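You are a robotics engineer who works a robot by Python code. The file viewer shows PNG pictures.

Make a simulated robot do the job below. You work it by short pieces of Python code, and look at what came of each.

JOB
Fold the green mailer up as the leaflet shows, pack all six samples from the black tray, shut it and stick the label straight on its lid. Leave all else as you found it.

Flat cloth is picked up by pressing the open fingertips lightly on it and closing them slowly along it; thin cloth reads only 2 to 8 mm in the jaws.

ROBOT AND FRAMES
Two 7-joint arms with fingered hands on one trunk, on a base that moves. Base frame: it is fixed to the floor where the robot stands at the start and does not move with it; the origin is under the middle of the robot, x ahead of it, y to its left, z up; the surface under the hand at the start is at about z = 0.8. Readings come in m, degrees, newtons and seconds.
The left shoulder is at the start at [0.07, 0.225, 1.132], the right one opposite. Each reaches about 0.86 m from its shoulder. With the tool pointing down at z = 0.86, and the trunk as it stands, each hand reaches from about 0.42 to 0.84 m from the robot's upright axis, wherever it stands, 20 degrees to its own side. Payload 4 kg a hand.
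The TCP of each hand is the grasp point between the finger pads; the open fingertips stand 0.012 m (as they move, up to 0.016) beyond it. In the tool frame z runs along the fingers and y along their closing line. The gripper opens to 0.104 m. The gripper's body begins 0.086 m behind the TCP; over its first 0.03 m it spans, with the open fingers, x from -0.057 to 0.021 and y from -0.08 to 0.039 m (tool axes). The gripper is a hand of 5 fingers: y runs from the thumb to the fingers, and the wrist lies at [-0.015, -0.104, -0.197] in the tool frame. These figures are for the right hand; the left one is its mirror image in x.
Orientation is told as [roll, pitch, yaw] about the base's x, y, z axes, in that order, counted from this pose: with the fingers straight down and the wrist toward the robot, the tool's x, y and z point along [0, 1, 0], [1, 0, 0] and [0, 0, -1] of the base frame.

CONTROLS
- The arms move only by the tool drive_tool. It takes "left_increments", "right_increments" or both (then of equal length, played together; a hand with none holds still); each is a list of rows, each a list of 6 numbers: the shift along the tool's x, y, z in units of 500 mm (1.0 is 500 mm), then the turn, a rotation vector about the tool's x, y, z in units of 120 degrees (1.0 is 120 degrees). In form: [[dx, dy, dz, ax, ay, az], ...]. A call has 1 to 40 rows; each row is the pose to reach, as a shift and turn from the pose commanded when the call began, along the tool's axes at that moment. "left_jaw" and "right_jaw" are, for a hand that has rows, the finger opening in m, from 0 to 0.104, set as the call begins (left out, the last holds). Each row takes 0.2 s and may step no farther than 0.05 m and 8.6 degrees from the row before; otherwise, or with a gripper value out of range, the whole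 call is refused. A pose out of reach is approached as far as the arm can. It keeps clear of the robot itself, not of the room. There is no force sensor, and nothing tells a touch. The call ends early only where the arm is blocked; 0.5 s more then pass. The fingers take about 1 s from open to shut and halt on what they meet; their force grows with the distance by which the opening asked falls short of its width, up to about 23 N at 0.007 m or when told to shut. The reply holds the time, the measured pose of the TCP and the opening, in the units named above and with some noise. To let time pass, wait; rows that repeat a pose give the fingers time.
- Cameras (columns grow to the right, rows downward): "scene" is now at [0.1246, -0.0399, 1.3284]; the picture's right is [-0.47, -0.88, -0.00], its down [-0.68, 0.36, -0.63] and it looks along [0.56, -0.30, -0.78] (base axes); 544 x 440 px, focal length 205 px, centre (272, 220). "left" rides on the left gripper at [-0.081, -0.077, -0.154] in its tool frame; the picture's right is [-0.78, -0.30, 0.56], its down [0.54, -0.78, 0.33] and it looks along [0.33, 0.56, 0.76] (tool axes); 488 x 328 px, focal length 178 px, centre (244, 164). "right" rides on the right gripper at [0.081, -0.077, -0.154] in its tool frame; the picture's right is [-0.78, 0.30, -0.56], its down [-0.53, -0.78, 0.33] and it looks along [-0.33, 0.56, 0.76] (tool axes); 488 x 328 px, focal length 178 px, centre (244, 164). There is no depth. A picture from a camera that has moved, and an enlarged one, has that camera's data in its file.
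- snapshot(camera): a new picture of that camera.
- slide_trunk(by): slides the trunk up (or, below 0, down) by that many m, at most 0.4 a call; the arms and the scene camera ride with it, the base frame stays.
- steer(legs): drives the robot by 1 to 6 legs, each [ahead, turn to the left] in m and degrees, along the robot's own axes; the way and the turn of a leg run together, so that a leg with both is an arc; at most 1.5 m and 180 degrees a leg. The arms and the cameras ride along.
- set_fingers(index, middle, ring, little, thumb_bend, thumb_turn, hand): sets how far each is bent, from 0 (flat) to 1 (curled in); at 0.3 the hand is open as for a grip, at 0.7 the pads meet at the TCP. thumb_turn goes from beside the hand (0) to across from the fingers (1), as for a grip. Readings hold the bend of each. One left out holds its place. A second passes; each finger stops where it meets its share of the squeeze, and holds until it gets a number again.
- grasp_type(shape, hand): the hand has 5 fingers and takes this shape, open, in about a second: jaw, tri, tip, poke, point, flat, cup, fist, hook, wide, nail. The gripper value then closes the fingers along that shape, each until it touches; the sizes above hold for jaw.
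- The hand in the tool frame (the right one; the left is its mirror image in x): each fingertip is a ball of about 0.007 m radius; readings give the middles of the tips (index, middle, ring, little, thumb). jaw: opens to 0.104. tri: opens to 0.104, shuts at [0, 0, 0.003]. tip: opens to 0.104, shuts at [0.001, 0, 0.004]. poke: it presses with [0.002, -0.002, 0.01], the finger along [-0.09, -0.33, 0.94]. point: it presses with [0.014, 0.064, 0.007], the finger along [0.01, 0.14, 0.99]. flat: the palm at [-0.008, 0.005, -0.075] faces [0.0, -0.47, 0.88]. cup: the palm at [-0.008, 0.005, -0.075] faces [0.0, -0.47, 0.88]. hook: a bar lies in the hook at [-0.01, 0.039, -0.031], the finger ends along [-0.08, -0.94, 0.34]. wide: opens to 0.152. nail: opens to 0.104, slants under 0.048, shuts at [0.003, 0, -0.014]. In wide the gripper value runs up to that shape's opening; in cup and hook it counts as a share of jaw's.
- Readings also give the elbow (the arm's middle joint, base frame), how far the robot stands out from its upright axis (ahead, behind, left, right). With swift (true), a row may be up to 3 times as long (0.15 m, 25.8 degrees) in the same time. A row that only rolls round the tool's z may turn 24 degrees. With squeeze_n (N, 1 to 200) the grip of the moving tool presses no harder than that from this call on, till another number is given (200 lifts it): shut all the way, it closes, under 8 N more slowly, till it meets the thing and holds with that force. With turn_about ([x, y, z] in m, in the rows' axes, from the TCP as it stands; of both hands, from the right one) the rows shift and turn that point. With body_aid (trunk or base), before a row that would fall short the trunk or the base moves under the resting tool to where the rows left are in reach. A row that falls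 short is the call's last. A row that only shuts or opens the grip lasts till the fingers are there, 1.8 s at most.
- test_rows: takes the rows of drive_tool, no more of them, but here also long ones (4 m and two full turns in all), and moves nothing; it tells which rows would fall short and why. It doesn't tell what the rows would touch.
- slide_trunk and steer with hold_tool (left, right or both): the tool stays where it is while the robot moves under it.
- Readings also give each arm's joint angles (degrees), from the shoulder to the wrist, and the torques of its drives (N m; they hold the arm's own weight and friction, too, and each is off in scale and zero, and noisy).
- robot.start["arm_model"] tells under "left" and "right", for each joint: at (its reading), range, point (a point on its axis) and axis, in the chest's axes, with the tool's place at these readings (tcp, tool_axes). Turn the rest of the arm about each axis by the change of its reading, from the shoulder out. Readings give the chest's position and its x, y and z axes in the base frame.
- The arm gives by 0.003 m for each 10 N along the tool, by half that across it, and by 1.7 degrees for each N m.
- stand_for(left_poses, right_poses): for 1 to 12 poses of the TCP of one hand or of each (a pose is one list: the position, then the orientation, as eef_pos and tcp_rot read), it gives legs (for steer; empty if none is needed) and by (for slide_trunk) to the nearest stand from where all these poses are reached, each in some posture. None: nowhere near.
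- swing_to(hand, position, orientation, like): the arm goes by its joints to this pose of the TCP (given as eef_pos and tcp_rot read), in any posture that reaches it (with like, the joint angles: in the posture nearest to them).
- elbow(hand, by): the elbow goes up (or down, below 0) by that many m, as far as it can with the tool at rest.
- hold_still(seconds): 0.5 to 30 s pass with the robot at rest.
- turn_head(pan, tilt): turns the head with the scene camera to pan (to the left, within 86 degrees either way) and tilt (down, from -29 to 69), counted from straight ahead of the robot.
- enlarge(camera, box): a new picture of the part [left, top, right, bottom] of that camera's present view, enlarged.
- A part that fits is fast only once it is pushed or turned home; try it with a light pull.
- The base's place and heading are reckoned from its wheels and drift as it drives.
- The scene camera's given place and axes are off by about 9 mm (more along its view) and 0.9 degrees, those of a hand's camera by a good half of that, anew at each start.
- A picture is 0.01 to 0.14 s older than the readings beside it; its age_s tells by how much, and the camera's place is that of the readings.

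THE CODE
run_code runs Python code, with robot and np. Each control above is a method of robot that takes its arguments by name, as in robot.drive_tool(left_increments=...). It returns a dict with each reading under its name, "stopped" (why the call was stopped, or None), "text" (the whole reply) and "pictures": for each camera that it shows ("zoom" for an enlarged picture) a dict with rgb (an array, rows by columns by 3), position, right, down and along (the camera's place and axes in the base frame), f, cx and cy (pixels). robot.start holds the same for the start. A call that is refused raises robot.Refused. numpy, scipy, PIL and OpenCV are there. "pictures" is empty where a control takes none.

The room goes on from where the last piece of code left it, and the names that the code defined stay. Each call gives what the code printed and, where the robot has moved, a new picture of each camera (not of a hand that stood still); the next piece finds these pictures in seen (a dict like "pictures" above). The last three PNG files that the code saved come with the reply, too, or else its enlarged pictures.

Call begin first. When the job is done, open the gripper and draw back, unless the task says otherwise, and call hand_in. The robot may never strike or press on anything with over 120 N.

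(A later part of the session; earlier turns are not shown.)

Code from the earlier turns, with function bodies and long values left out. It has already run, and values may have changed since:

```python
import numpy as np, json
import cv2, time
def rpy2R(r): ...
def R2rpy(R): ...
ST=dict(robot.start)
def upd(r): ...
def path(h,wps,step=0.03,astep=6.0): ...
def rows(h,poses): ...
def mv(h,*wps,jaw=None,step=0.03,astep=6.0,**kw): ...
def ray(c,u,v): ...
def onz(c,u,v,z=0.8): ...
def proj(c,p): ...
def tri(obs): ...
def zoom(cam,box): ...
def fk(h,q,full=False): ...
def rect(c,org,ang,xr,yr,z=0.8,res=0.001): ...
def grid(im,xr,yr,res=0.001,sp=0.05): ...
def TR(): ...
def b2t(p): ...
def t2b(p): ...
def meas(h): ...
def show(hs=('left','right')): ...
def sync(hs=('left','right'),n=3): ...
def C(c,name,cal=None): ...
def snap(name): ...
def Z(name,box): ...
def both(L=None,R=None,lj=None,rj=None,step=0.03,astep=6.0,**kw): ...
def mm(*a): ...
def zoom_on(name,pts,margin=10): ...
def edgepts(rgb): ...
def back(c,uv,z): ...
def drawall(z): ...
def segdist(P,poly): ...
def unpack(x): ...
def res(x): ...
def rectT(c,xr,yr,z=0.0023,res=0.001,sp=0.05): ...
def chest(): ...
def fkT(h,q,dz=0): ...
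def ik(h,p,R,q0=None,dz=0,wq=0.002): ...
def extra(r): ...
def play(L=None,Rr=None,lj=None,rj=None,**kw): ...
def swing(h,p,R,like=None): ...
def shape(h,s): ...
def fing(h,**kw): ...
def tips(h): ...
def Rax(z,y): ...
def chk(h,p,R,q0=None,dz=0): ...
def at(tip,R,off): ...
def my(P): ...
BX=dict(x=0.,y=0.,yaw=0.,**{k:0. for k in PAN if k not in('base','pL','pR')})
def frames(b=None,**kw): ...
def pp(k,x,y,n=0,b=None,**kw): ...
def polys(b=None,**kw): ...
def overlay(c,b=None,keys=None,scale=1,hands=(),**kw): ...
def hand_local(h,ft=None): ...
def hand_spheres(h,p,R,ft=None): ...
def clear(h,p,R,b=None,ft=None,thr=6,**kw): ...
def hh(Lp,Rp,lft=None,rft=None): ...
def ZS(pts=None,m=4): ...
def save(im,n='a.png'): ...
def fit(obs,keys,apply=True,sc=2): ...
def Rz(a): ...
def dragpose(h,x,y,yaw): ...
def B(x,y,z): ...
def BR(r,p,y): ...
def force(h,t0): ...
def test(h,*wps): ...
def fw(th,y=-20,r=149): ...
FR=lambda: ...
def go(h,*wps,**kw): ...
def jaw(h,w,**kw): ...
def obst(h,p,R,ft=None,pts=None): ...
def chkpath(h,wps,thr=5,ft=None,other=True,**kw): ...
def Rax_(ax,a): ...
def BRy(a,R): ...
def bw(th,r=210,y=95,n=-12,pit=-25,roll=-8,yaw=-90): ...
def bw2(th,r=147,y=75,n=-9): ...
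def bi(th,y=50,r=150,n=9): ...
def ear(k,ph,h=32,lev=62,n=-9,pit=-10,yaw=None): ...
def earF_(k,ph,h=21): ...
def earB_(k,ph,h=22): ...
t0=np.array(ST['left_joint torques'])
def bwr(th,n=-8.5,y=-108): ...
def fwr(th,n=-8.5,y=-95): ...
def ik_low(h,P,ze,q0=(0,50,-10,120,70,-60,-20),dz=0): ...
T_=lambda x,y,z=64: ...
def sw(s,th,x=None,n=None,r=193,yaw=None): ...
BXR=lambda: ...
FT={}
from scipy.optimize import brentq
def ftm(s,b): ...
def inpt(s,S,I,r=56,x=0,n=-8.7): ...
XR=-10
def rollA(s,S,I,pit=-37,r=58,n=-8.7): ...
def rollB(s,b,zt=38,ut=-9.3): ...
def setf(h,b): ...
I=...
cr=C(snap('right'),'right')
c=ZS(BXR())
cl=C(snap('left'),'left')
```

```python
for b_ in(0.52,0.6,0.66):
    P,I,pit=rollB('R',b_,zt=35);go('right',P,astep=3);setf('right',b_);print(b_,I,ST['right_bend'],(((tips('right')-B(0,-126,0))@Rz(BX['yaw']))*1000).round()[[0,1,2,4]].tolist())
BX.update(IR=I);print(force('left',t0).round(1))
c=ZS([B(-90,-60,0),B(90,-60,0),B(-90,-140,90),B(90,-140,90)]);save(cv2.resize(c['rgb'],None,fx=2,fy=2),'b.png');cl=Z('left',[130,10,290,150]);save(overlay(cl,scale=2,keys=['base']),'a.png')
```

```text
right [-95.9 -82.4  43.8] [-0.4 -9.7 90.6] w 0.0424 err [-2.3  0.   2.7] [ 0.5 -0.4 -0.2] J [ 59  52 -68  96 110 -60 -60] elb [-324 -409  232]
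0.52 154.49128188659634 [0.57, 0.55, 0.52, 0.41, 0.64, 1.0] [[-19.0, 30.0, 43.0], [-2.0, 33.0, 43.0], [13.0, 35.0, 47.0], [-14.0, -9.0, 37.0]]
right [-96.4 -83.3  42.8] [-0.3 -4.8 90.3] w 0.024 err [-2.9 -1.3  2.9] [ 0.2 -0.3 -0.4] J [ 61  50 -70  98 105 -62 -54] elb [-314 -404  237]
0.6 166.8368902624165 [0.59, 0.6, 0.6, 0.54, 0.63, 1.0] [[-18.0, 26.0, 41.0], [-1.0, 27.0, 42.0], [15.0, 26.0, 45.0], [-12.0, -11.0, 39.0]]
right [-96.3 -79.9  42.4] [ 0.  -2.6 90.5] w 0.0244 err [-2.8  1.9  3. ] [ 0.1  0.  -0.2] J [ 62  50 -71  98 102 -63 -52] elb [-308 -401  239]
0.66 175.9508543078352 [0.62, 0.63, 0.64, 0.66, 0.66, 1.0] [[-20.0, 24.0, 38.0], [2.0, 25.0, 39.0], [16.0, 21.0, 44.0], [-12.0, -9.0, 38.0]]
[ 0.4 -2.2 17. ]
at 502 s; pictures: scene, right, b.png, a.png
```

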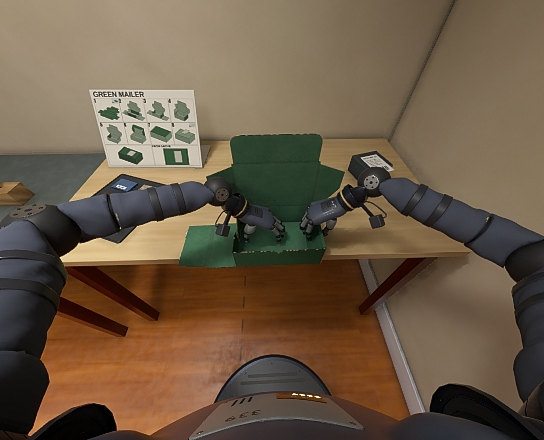

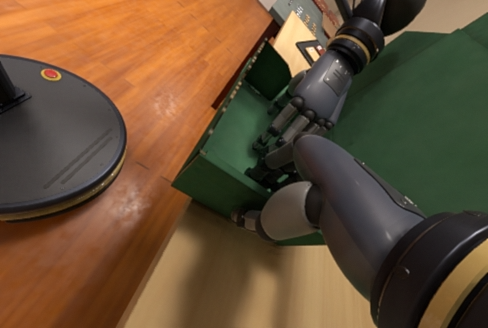

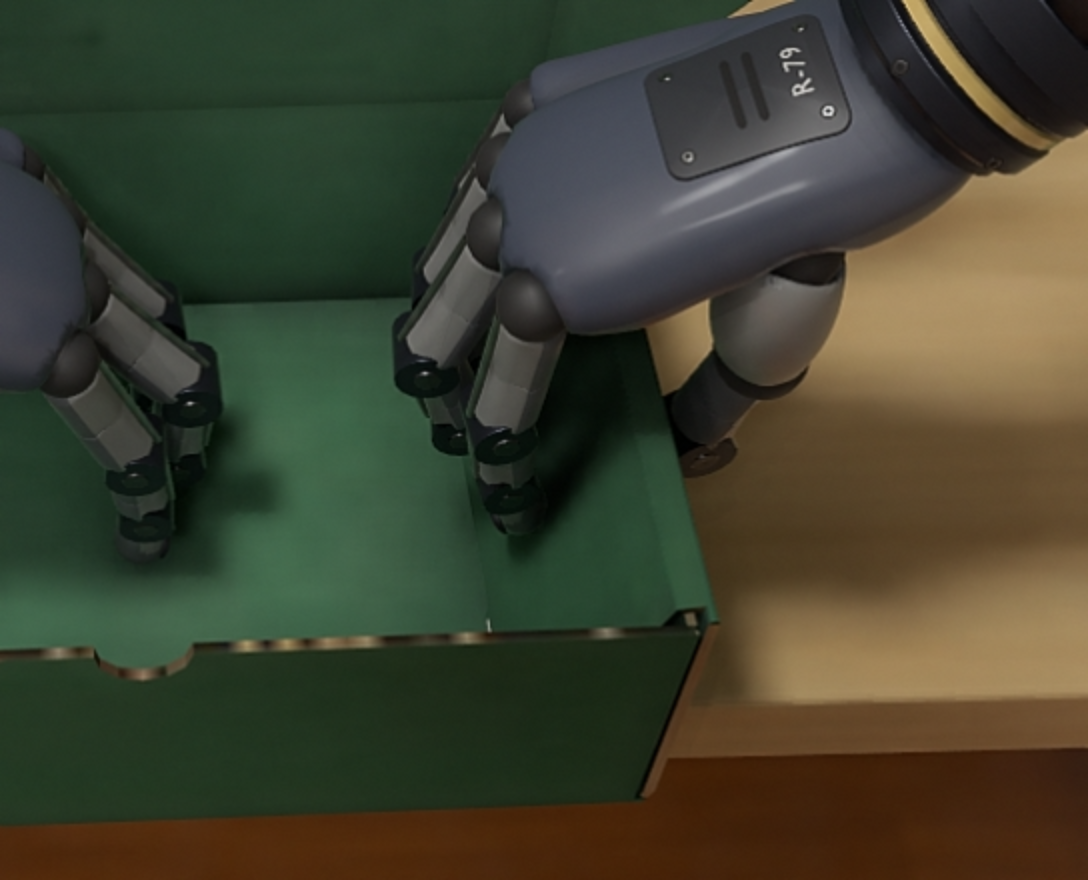

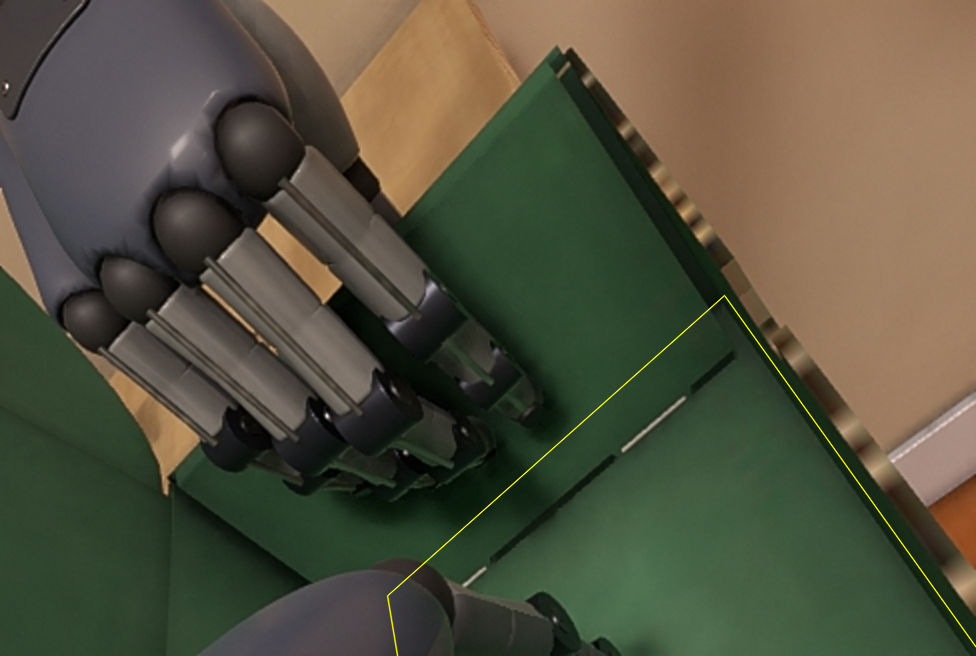

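```python
print(clear('right',B(-8,-121,27),BR(0,0,90),ft=FT[0.66],IR=178,thr=8))
go('right',(B(-6,-120,27),BR(0,0,90)),step=0.005)
jaw('right',0.0,squeeze_n=200)
upd(robot.hold_still(seconds=0.5))
rel=lambda h,y:(((tips(h)-B(0,y,0))@Rz(BX['yaw']))*1000).round()[[0,1,2,4]].tolist()
print(ST['right_bend'],ST['right_gripper_width'],rel('right',-126),force('left',t0).round(1))
c=ZS([B(-90,-60,0),B(90,-60,0),B(-90,-140,90),B(90,-140,90)]);save(cv2.resize(c['rgb'],None,fx=2,fy=2),'b.png');cl=Z('left',[130,10,290,150]);save(overlay(cl,scale=2,keys=['base']),'a.png')
```

```text
{'idx-eFR': 5, 'mid-eFR': 6, 'thumb-eFR': 7, 'mid-eBR': 4, 'ring-eBR': 6, 'lit-eBR': 6, 'thumb-SR': 2, 'idx-IR': 1, 'mid-IR': 1, 'ring-IR': 2, 'lit-IR': 3}
right [-95.7 -76.8  39.8] [-0.2 -1.  90.8] w 0.0201 err [-5.8  5.  12.8] [ 1.  -0.2  0.1] J [ 63  48 -72  97 101 -64 -51] elb [-303 -396  239]
right w 0.0115 [0.62, 0.65, 0.66, 0.7, 0.61, 1.0]
[0.63, 0.65, 0.66, 0.7, 0.61, 1.0] 0.0115 [[-19.0, 25.0, 34.0], [3.0, 25.0, 36.0], [19.0, 24.0, 40.0], [-10.0, -8.0, 36.0]] [ 0.4 -2.6 16.6]
at 505 s; pictures: scene, right, b.png, a.png
```

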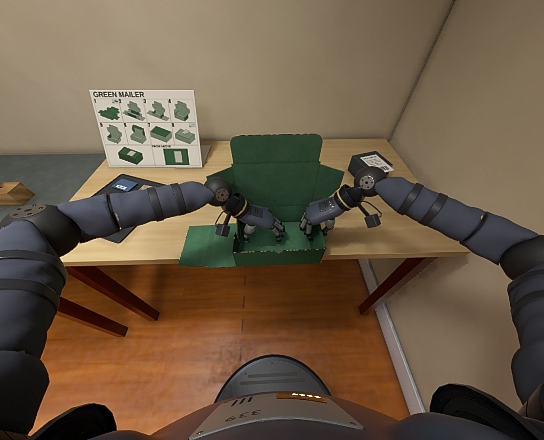

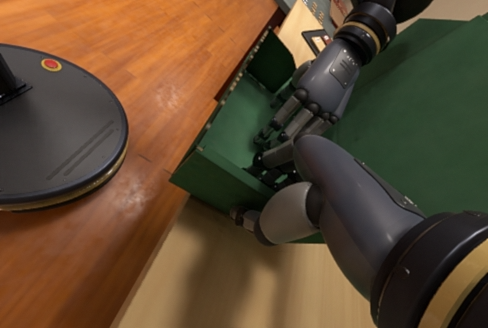

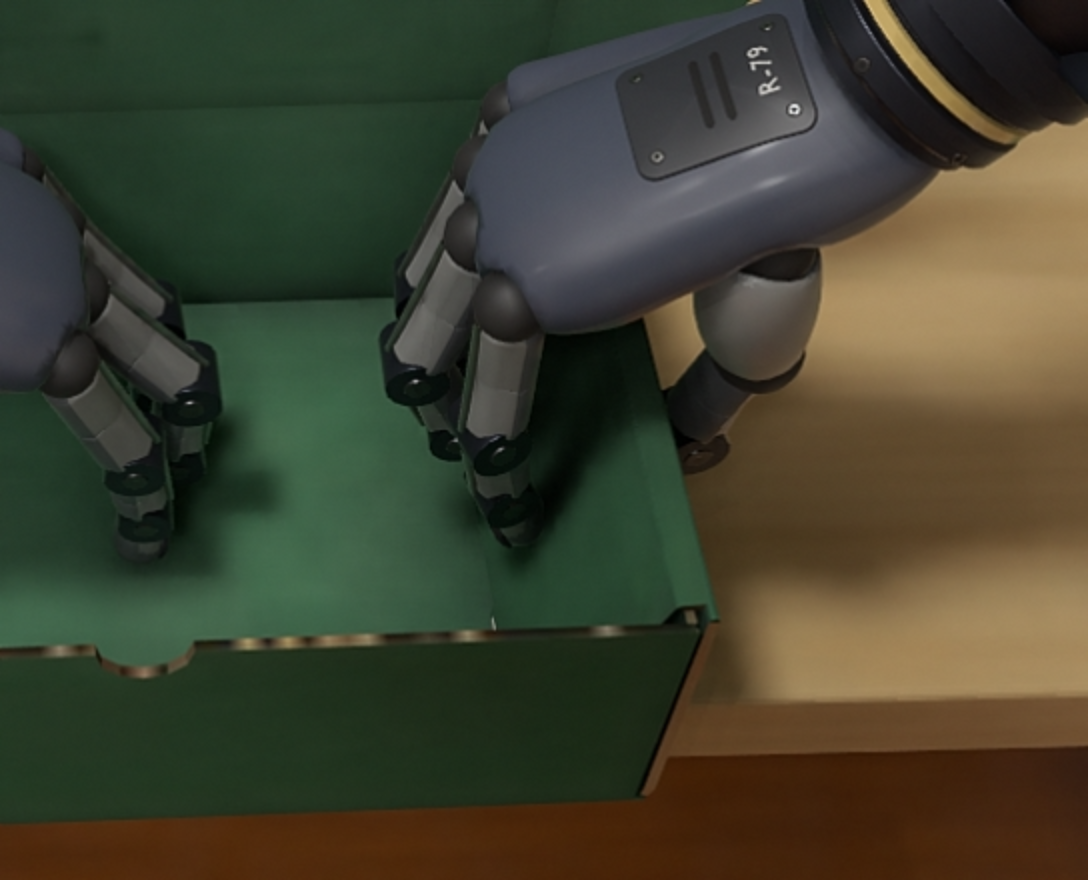

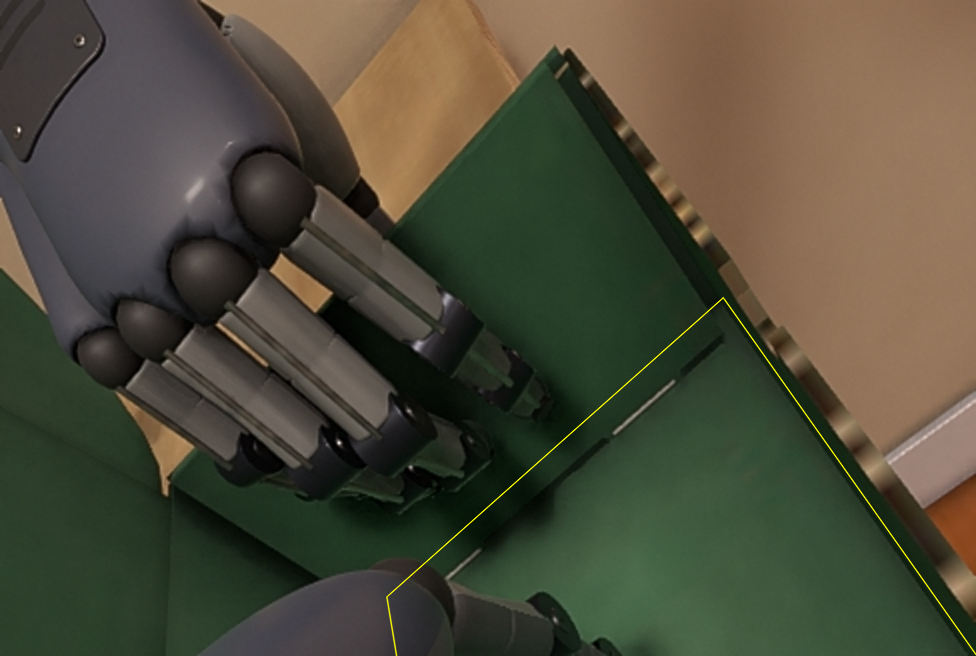

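```python
def look(s='R',n1='a.png',n2='b.png'):
    sy=1 if s=='L' else -1
    c=ZS([B(-90,sy*60,0),B(90,sy*60,0),B(-90,sy*140,90),B(90,sy*140,90)]);save(cv2.resize(c['rgb'],None,fx=2,fy=2),n2)
    cam='left' if s=='R' else 'right'
    cl=C(zoom_on(cam,[B(-85,sy*90,0),B(85,sy*90,0),B(-85,sy*130,90),B(85,sy*130,90)],4),cam);im=cv2.resize(cl['rgb'],None,fx=2,fy=2,interpolation=cv2.INTER_CUBIC)
    for y in(117,105):
        for x in(-78,-15,0,15,78): cv2.circle(im,tuple(int(v) for v in proj(cl,B(x,sy*y,2.4))*2),2,(255,255,0) if y==117 else (255,0,0),-1)
    save(im,n1)
go('right',(B(-8,-118,38),BR(0,0,90)),step=0.005);print(rel('right',-126),force('left',t0).round(1))
go('right',(B(-8,-119,43),BR(0,0,90)),step=0.002);upd(robot.hold_still(seconds=0.5));print(rel('right',-126),ST['right_gripper_width'],force('left',t0).round(1))
look()
for pit in(0,10,20):
    for z_ in(14,20): print(pit,z_,{k:v for k,v in clear('right',B(-8,-120,z_),BR(0,pit,90),ft=FT[0.66],IR=178,thr=6).items() if '-e' not in k})
```

```text
right [-93.  -81.4  38.7] [-0.2 -0.  90.6] w 0.01 err [-1.2 -1.6  0.7] [ 0.  -0.2 -0.1] J [ 64  48 -72  98 100 -64 -50] elb [-303 -395  242]
[[-17.0, 17.0, 34.0], [2.0, 17.0, 36.0], [17.0, 17.0, 38.0], [-11.0, -10.0, 36.0]] [-1.5 -0.7 18.2]
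right [-95.3 -83.   40.2] [-0.   0.2 90.6] w 0.0067 err [-3.5 -2.2 -2.8] [-0.2 -0.  -0.1] J [ 64  49 -72  98 100 -65 -50] elb [-302 -400  241]
[[-14.0, 10.0, 36.0], [0.0, 12.0, 39.0], [17.0, 13.0, 43.0], [-12.0, -8.0, 39.0]] 0.0031 [-1.1  0.6 19.1]
0 14 {'idx-base': 0, 'mid-base': 0, 'ring-base': 5, 'thumb-base': 5, 'palm-SR': 5, 'thumb-SR': 1, 'idx-IR': 2, 'palm-IR': 3, 'mid-IR': 1, 'ring-IR': 3, 'lit-IR': 4, 'idx-table': 3, 'mid-table': 3, 'thumb-table': 3}
0 20 {'thumb-SR': 1, 'idx-IR': 2, 'mid-IR': 1, 'ring-IR': 3, 'lit-IR': 4}
10 14 {'idx-base': -2, 'mid-base': -2, 'ring-base': 2, 'thumb-SR': 2, 'idx-IR': 1, 'mid-IR': 0, 'ring-IR': 2, 'lit-IR': 6, 'idx-table': 1, 'mid-table': 1, 'ring-table': 5}
10 20 {'idx-base': 4, 'mid-base': 4, 'thumb-SR': 2, 'idx-IR': 1, 'mid-IR': 0, 'ring-IR': 3, 'lit-IR': 6}
20 14 {'idx-base': -4, 'mid-base': -3, 'ring-base': 0, 'thumb-SR': -8, 'idx-IR': -1, 'mid-IR': -1, 'ring-IR': 2, 'thumb-IR': -2, 'idx-table': -1, 'mid-table': -1, 'ring-table': 3}
20 20 {'idx-base': 2, 'mid-base': 3, 'thumb-SR': -8, 'idx-IR': 0, 'mid-IR': -1, 'ring-IR': 2, 'thumb-IR': -2, 'idx-table': 5, 'mid-table': 5}
at 508 s; pictures: scene, right, b.png, a.png
```

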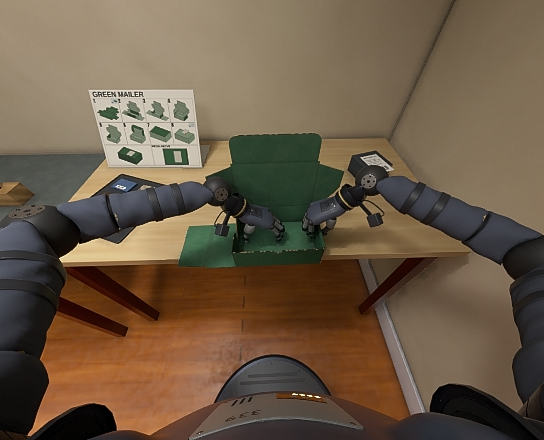

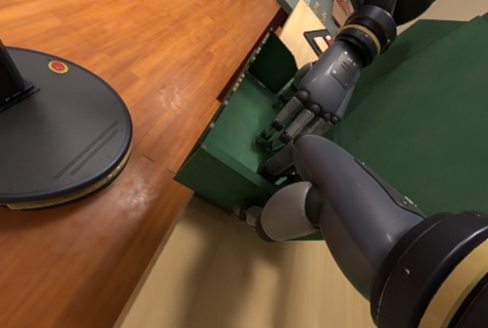

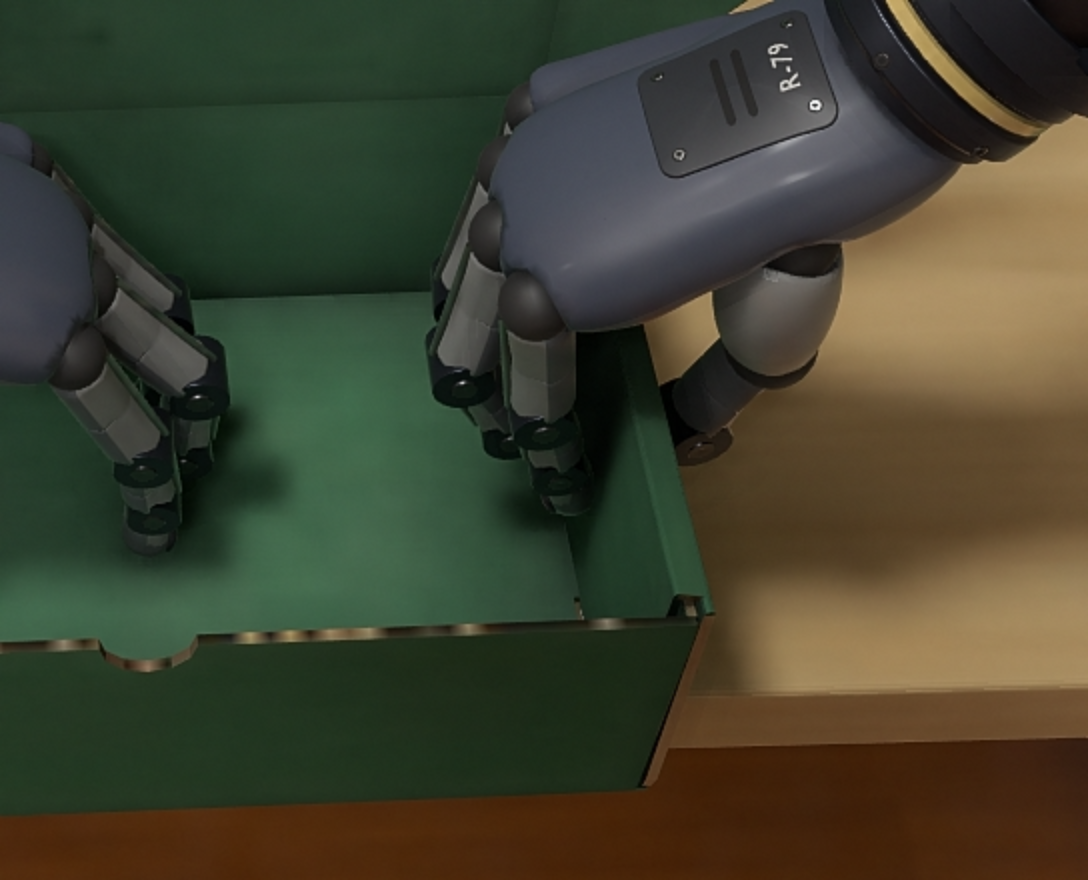

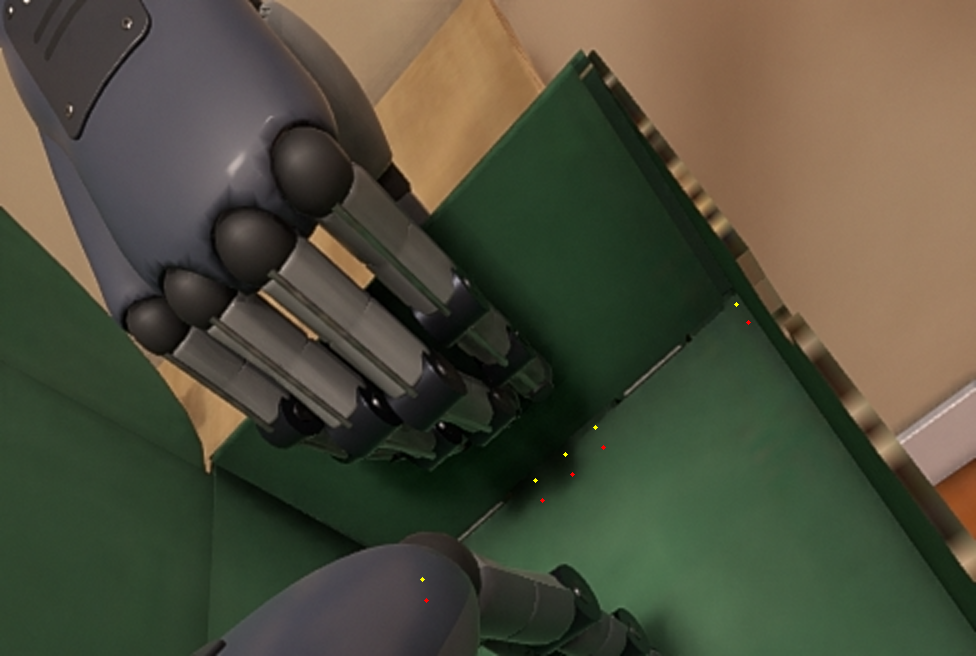

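```python
go('right',(B(-8,-122,37),BR(0,0,90)),step=0.003);upd(robot.hold_still(seconds=0.5))
jaw('right',0.03);jaw('right',0.05)
go('right',(B(-8,-122,125),BR(0,0,90)),(B(-20,-200,150),BR(0,0,85)))
BX['IR']=180
look();c=ZS();save(overlay(c,scale=2),'c.png')
```

```text
right [-92.7 -82.6  39.9] [-0.3 -0.3 90.7] w 0.0031 err [-0.9  1.1  2.9] [ 0.3 -0.3  0. ] J [ 63  49 -71  97 100 -65 -51] elb [-306 -398  241]
right w 0.0302 [0.58, 0.59, 0.59, 0.59, 0.58, 1.0]
right w 0.0488 [0.51, 0.51, 0.51, 0.51, 0.53, 1.0]
right [-108.9 -164.8  152.2] [-0.1 -0.3 85.5] w 0.0489 err [-6.1 -2.9  2.2] [ 0.3 -0.1 -0.2] J [ 70  62 -63 103 110 -75 -47] elb [-347 -448  292]
at 513 s; pictures: scene, right, b.png, a.png, c.png
```

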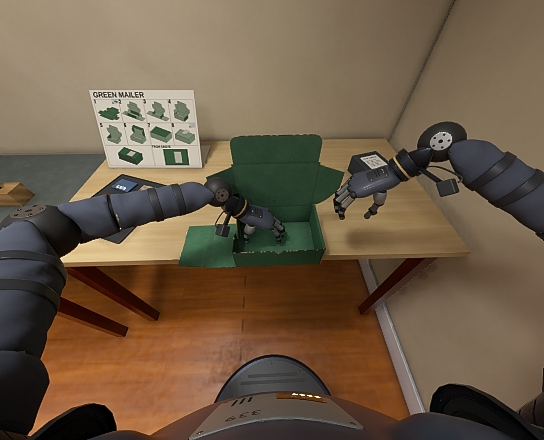

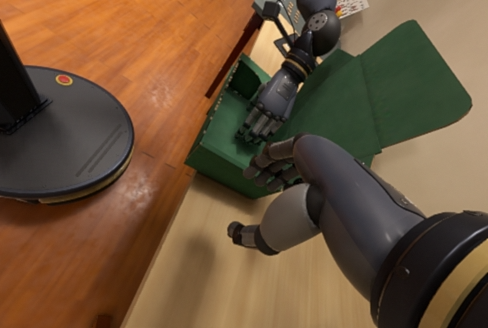

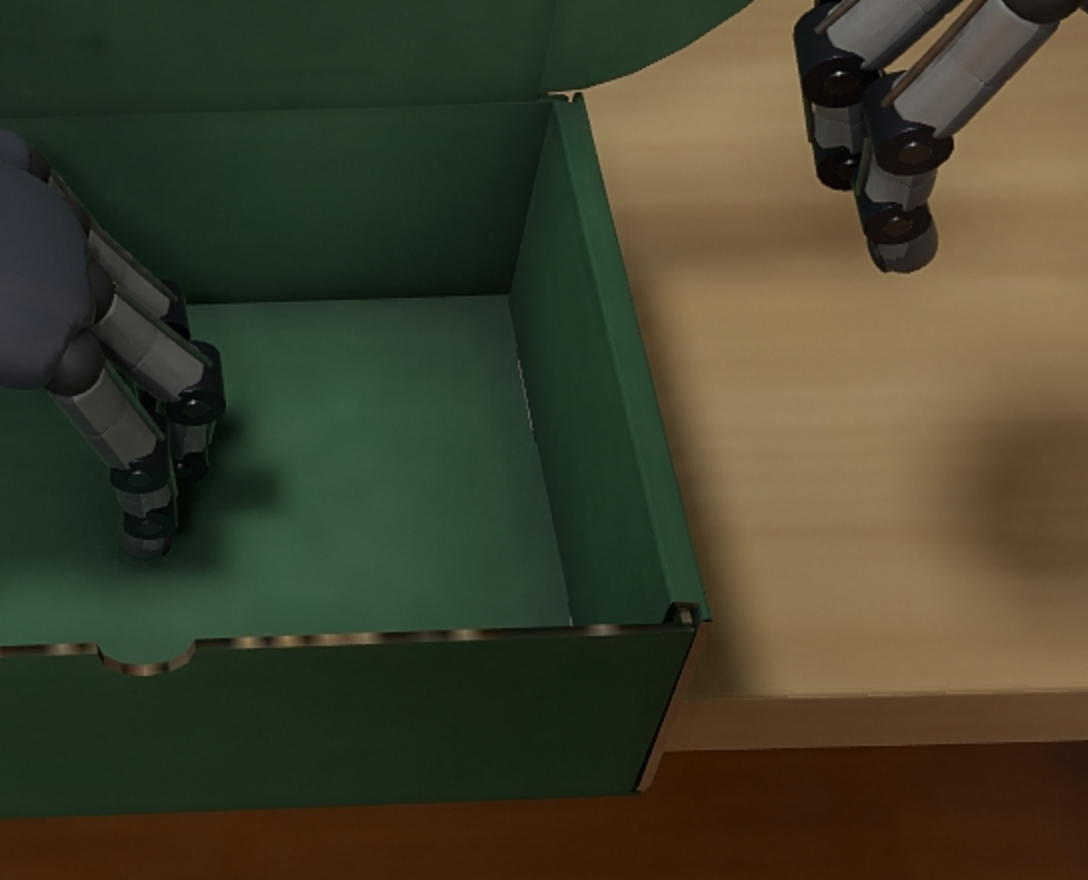

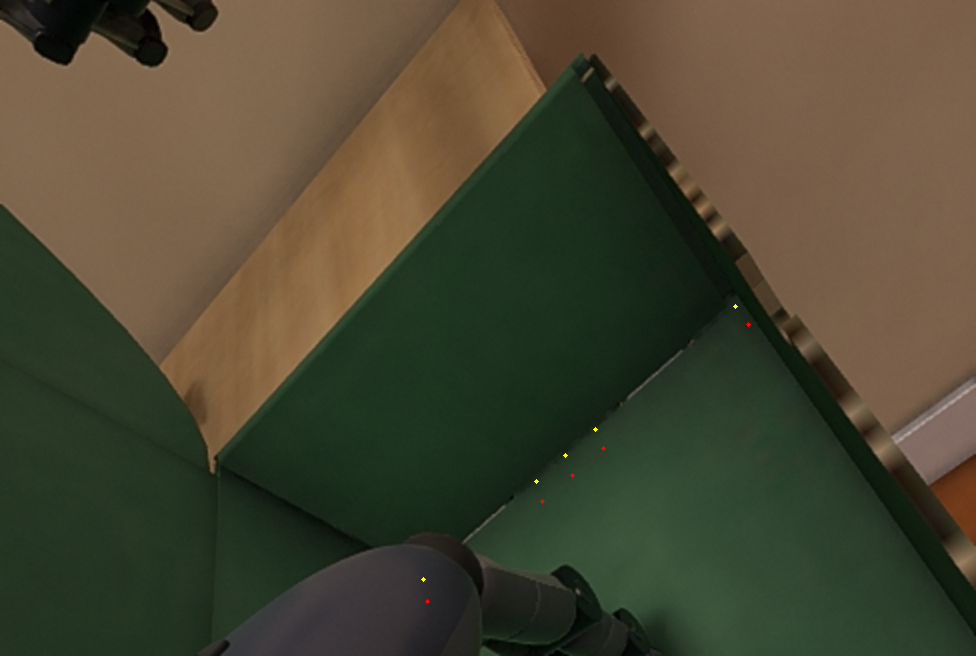

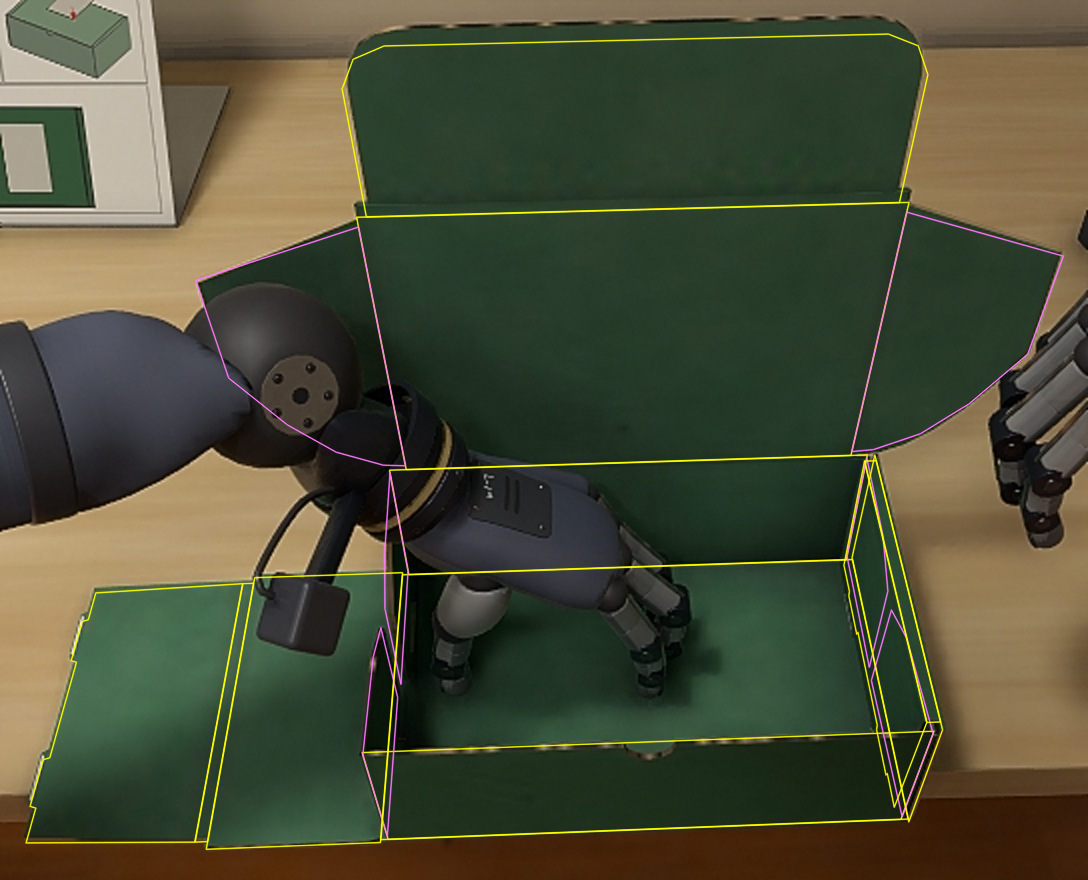

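```python
BX.update(x=-84,lid=3.5)
go('left',(B(0,42,20),None),(B(0,42,125),None),(B(-30,170,150),BR(0,0,-75)))
shape('left','point');fing('left',index=0.03,middle=0.98,ring=0.98,little=0.98,thumb_bend=0.99,thumb_turn=0.86);LI=np.array(ST['left_fingertips'][0]);print(LI)
go('left',at(B(-60,230,120),BR(0,0,-55),LI))
go('right',(B(-3,-40,140),BR(0,0,90)),jaw=0.08);sync(n=2)
w=[(B(-3,-40,140),BR(0,0,90)),(B(-3,-40,24),BR(0,0,90))];chkpath('right',w,thr=10);go('right',*w);upd(robot.hold_still(seconds=0.5));t0=np.array(ST['right_joint torques'])
go('right',(B(-3,-40,2),BR(0,0,90)),step=0.006);print((tips('right')[:,2]*1000).round(1),force('right',t0).round(1),ST['right_bend'])
BXL=lambda:[B(-100,300,0),B(-100,-140,0),B(100,300,170),B(100,-140,170)]
c=ZS(BXL());save(overlay(c,scale=2),'b.png');cr=C(snap('right'),'right');save(overlay(cr,scale=2),'c.png')
```

```text
left [-116.6  208.   151.7] [  0.5   0.2 -74.4] w 0.0818 err [-0.5  0.1  1.7] [ 0.3 -0.4 -0.1] J [ 91  57 -90 112 105 -56 -24] elb [-328  553  346]
[-0.0099  0.0876 -0.0146]
left [-188.1  347.   106.5] [ -0.    0.2 -54.6] w 0.0444 err [1.8 2.6 1.1] [ 0.2  0.1 -0.3] J [ 87  88 -94 126  99 -50 -22] elb [-493  612  334]
right [-92.1  -3.6 143. ] [ 0.1  0.1 90.5] w 0.0786 err [-5.6 -1.8  3. ] [-0.1  0.1 -0.2] J [ 75  39 -70  99 100 -71 -34] elb [-253 -354  278]
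path {'thumb-IR': 7} other hand (204, 'idx', 'idx') printer (316, 'wrist') test None
right [-85.5  -0.1  23.7] [ 0.1 -0.2 90.7] w 0.0786 err [ 1.   1.6 -0.3] [0.2 0.1 0. ] J [ 64  37 -75  93  94 -61 -43] elb [-266 -345  227]
right [-82.9   1.4  13. ] [-0.6 -0.7 90.6] w 0.0783 err [ 3.7  3.2 11. ] [ 0.7 -0.6 -0.1] J [ 63  36 -75  92  93 -60 -44] elb [-264 -343  219]
[ 9.8 10.6 13.8 27.   9.2] [ 0.5 -1.4 22.7] [0.39, 0.42, 0.39, 0.4, 0.39, 0.98]
at 527 s; pictures: scene, right, left, b.png, c.png
```

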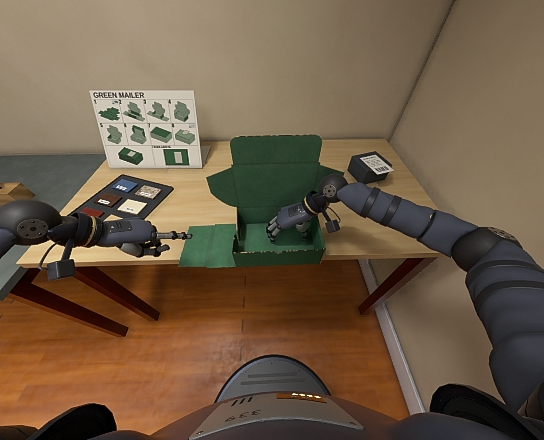

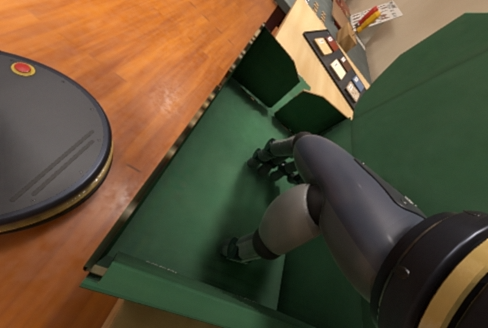

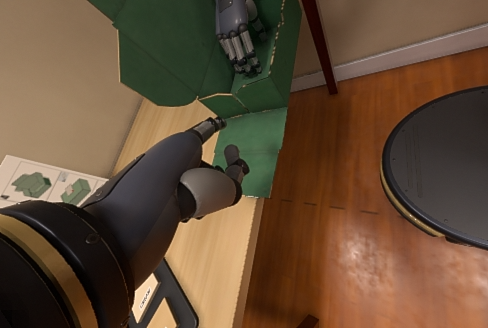

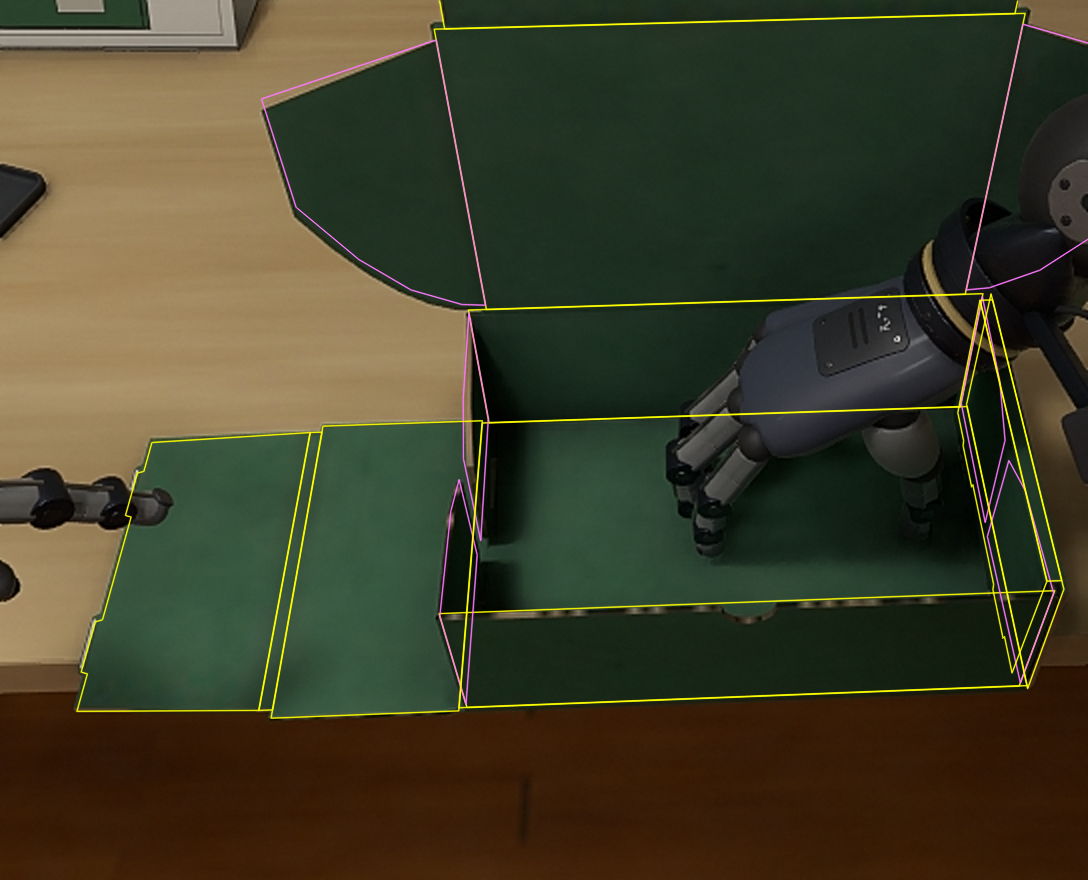

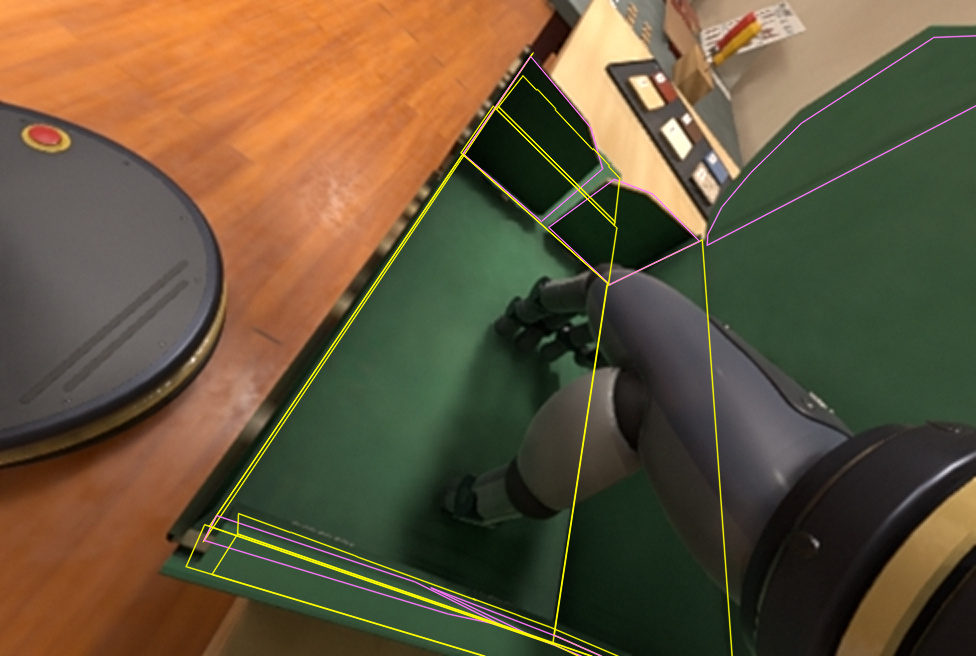

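```python
X0=-64.5
w=[at(B(-112,225,60),BR(0,-15,-34),LI),at(B(-105,215,-32),BR(0,-18,-30),LI),sw('L',-12)];chkpath('left',w)
arc=[sw('L',t) for t in range(-6,61,6)]+[sw('L',66,x=-38,yaw=52),sw('L',72,x=-30,yaw=60),sw('L',78,x=-22,yaw=68),sw('L',83,x=-15,yaw=74),sw('L',86,x=-12,yaw=78)]
print(test('left',*w,*arc))
go('left',*w[:2]);sync(('left',),2);go('left',w[2],step=0.012)
go('left',*arc[:12],step=0.012,astep=4)
upd(robot.hold_still(seconds=0.5));print(force('right',t0).round(1),(tips('left')[0]*1000).round())
BX['SL']=61
c=ZS(BXL());save(overlay(c,scale=2),'b.png')
```

```text
path {'idx-SL': -3} other hand (175, 'idx', 'idx') printer (999,) test None
None
left [-254.9  300.7  -73.9] [  0.1 -18.3 -29.3] w 0.0444 err [ 0.6  1.5 -0.9] [-0.1 -0.3  0. ] J [  75   77 -142  129  -52  -38  116] elb [-447  603  300]
left [-214.2  271.5  -69.8] [ -0.  -18.  -29.4] w 0.0443 err [ 0.5 -1.2  0.5] [-0.  -0.  -0.1] J [  69   71 -128  128  -37  -38  106] elb [-415  593  284]
left [-180.9  266.8   12.9] [  0.1 -17.8 -44.6] w 0.0472 err [-0.8 -1.1 -0.6] [0.2 0.1 0.1] J [  94   78 -133  130    6  -13   65] elb [-439  606  327]
[ 1.6 -3.4 24.8] [-132.  204.   54.]
at 536 s; pictures: scene, left, b.png
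```

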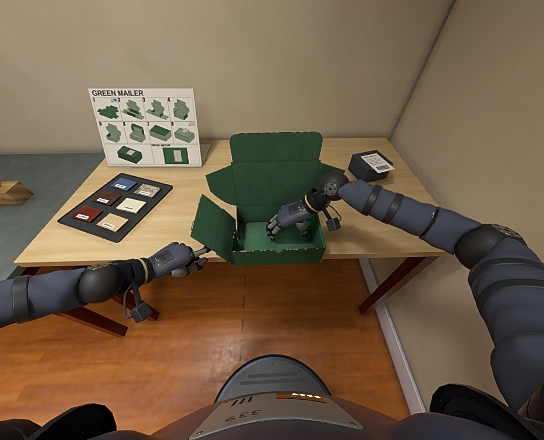

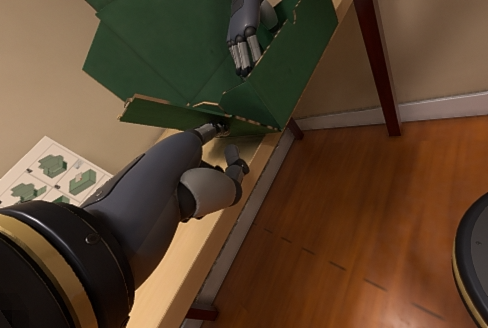

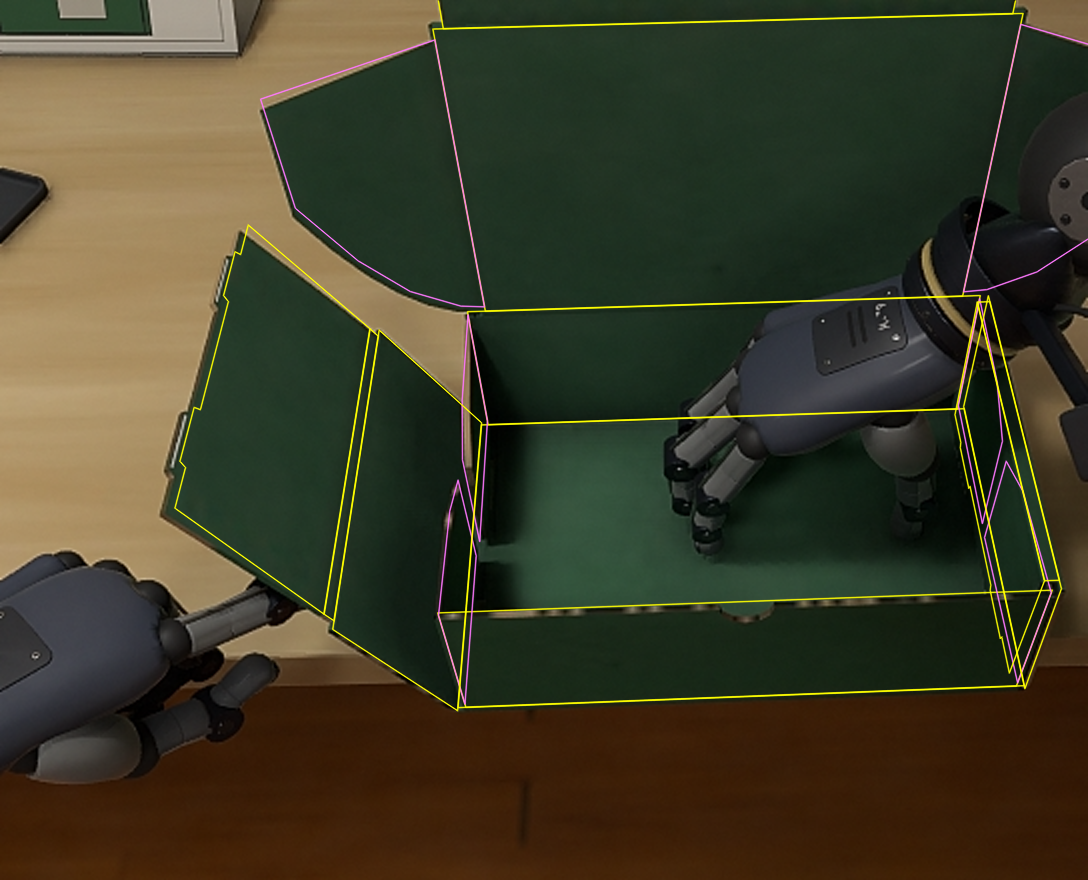

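```python
go('left',*arc[12:],step=0.012,astep=4)
upd(robot.hold_still(seconds=0.5));print(force('right',t0).round(1),(tips('left')[0]*1000).round())
BX['SL']=87
c=ZS(BXL());save(overlay(c,scale=2),'a.png')
go('left',sw('L',75,x=-12,yaw=78),sw('L',62,x=-12,yaw=78),at(B(-12,200,45),BR(0,-20,-78),LI),at(B(-12,265,55),BR(0,-20,-78),LI),(B(-5,335,130),BR(0,-25,-88)),step=0.015,astep=4)
BX['SL']=57
shape('left','jaw');jaw('left',0.02);setf('left',0.45);setf('left',0.3);setf('left',0.21);print(np.round(np.array(ST['left_fingertips'])*1000),ST['left_bend'])
c=ZS(BXL());save(overlay(c,scale=2),'b.png')
```

```text
left [-104.9  257.7   25.4] [  0.1 -18.3 -77.4] w 0.0393 err [ 0.4  0.4 -1. ] [-0.3 -0.2 -0.1] J [ 101   58 -133   99  -12   33   80] elb [-342  560  352]
[-0.8 -4.2 25.2] [-100.  180.   66.]
left [-93.3 370.3 128.4] [ -0.3 -25.2 -87. ] w 0.0445 err [-0.2 -2.9 -1.6] [-0.2  0.3  0.2] J [ 100   67 -117   80  -17   71   81] elb [-379  582  347]
left w 0.0184 [0.63, 0.63, 0.62, 0.62, 0.63, 1.0]
[[ -7.  70.  -2.]
 [ 12.  73.   1.]
 [ 28.  72.  -5.]
 [ 46.  63. -24.]
 [  0. -16.   3.]] [0.22, 0.21, 0.22, 0.21, 0.65, 1.0]
at 550 s; pictures: scene, left, a.png, b.png
```

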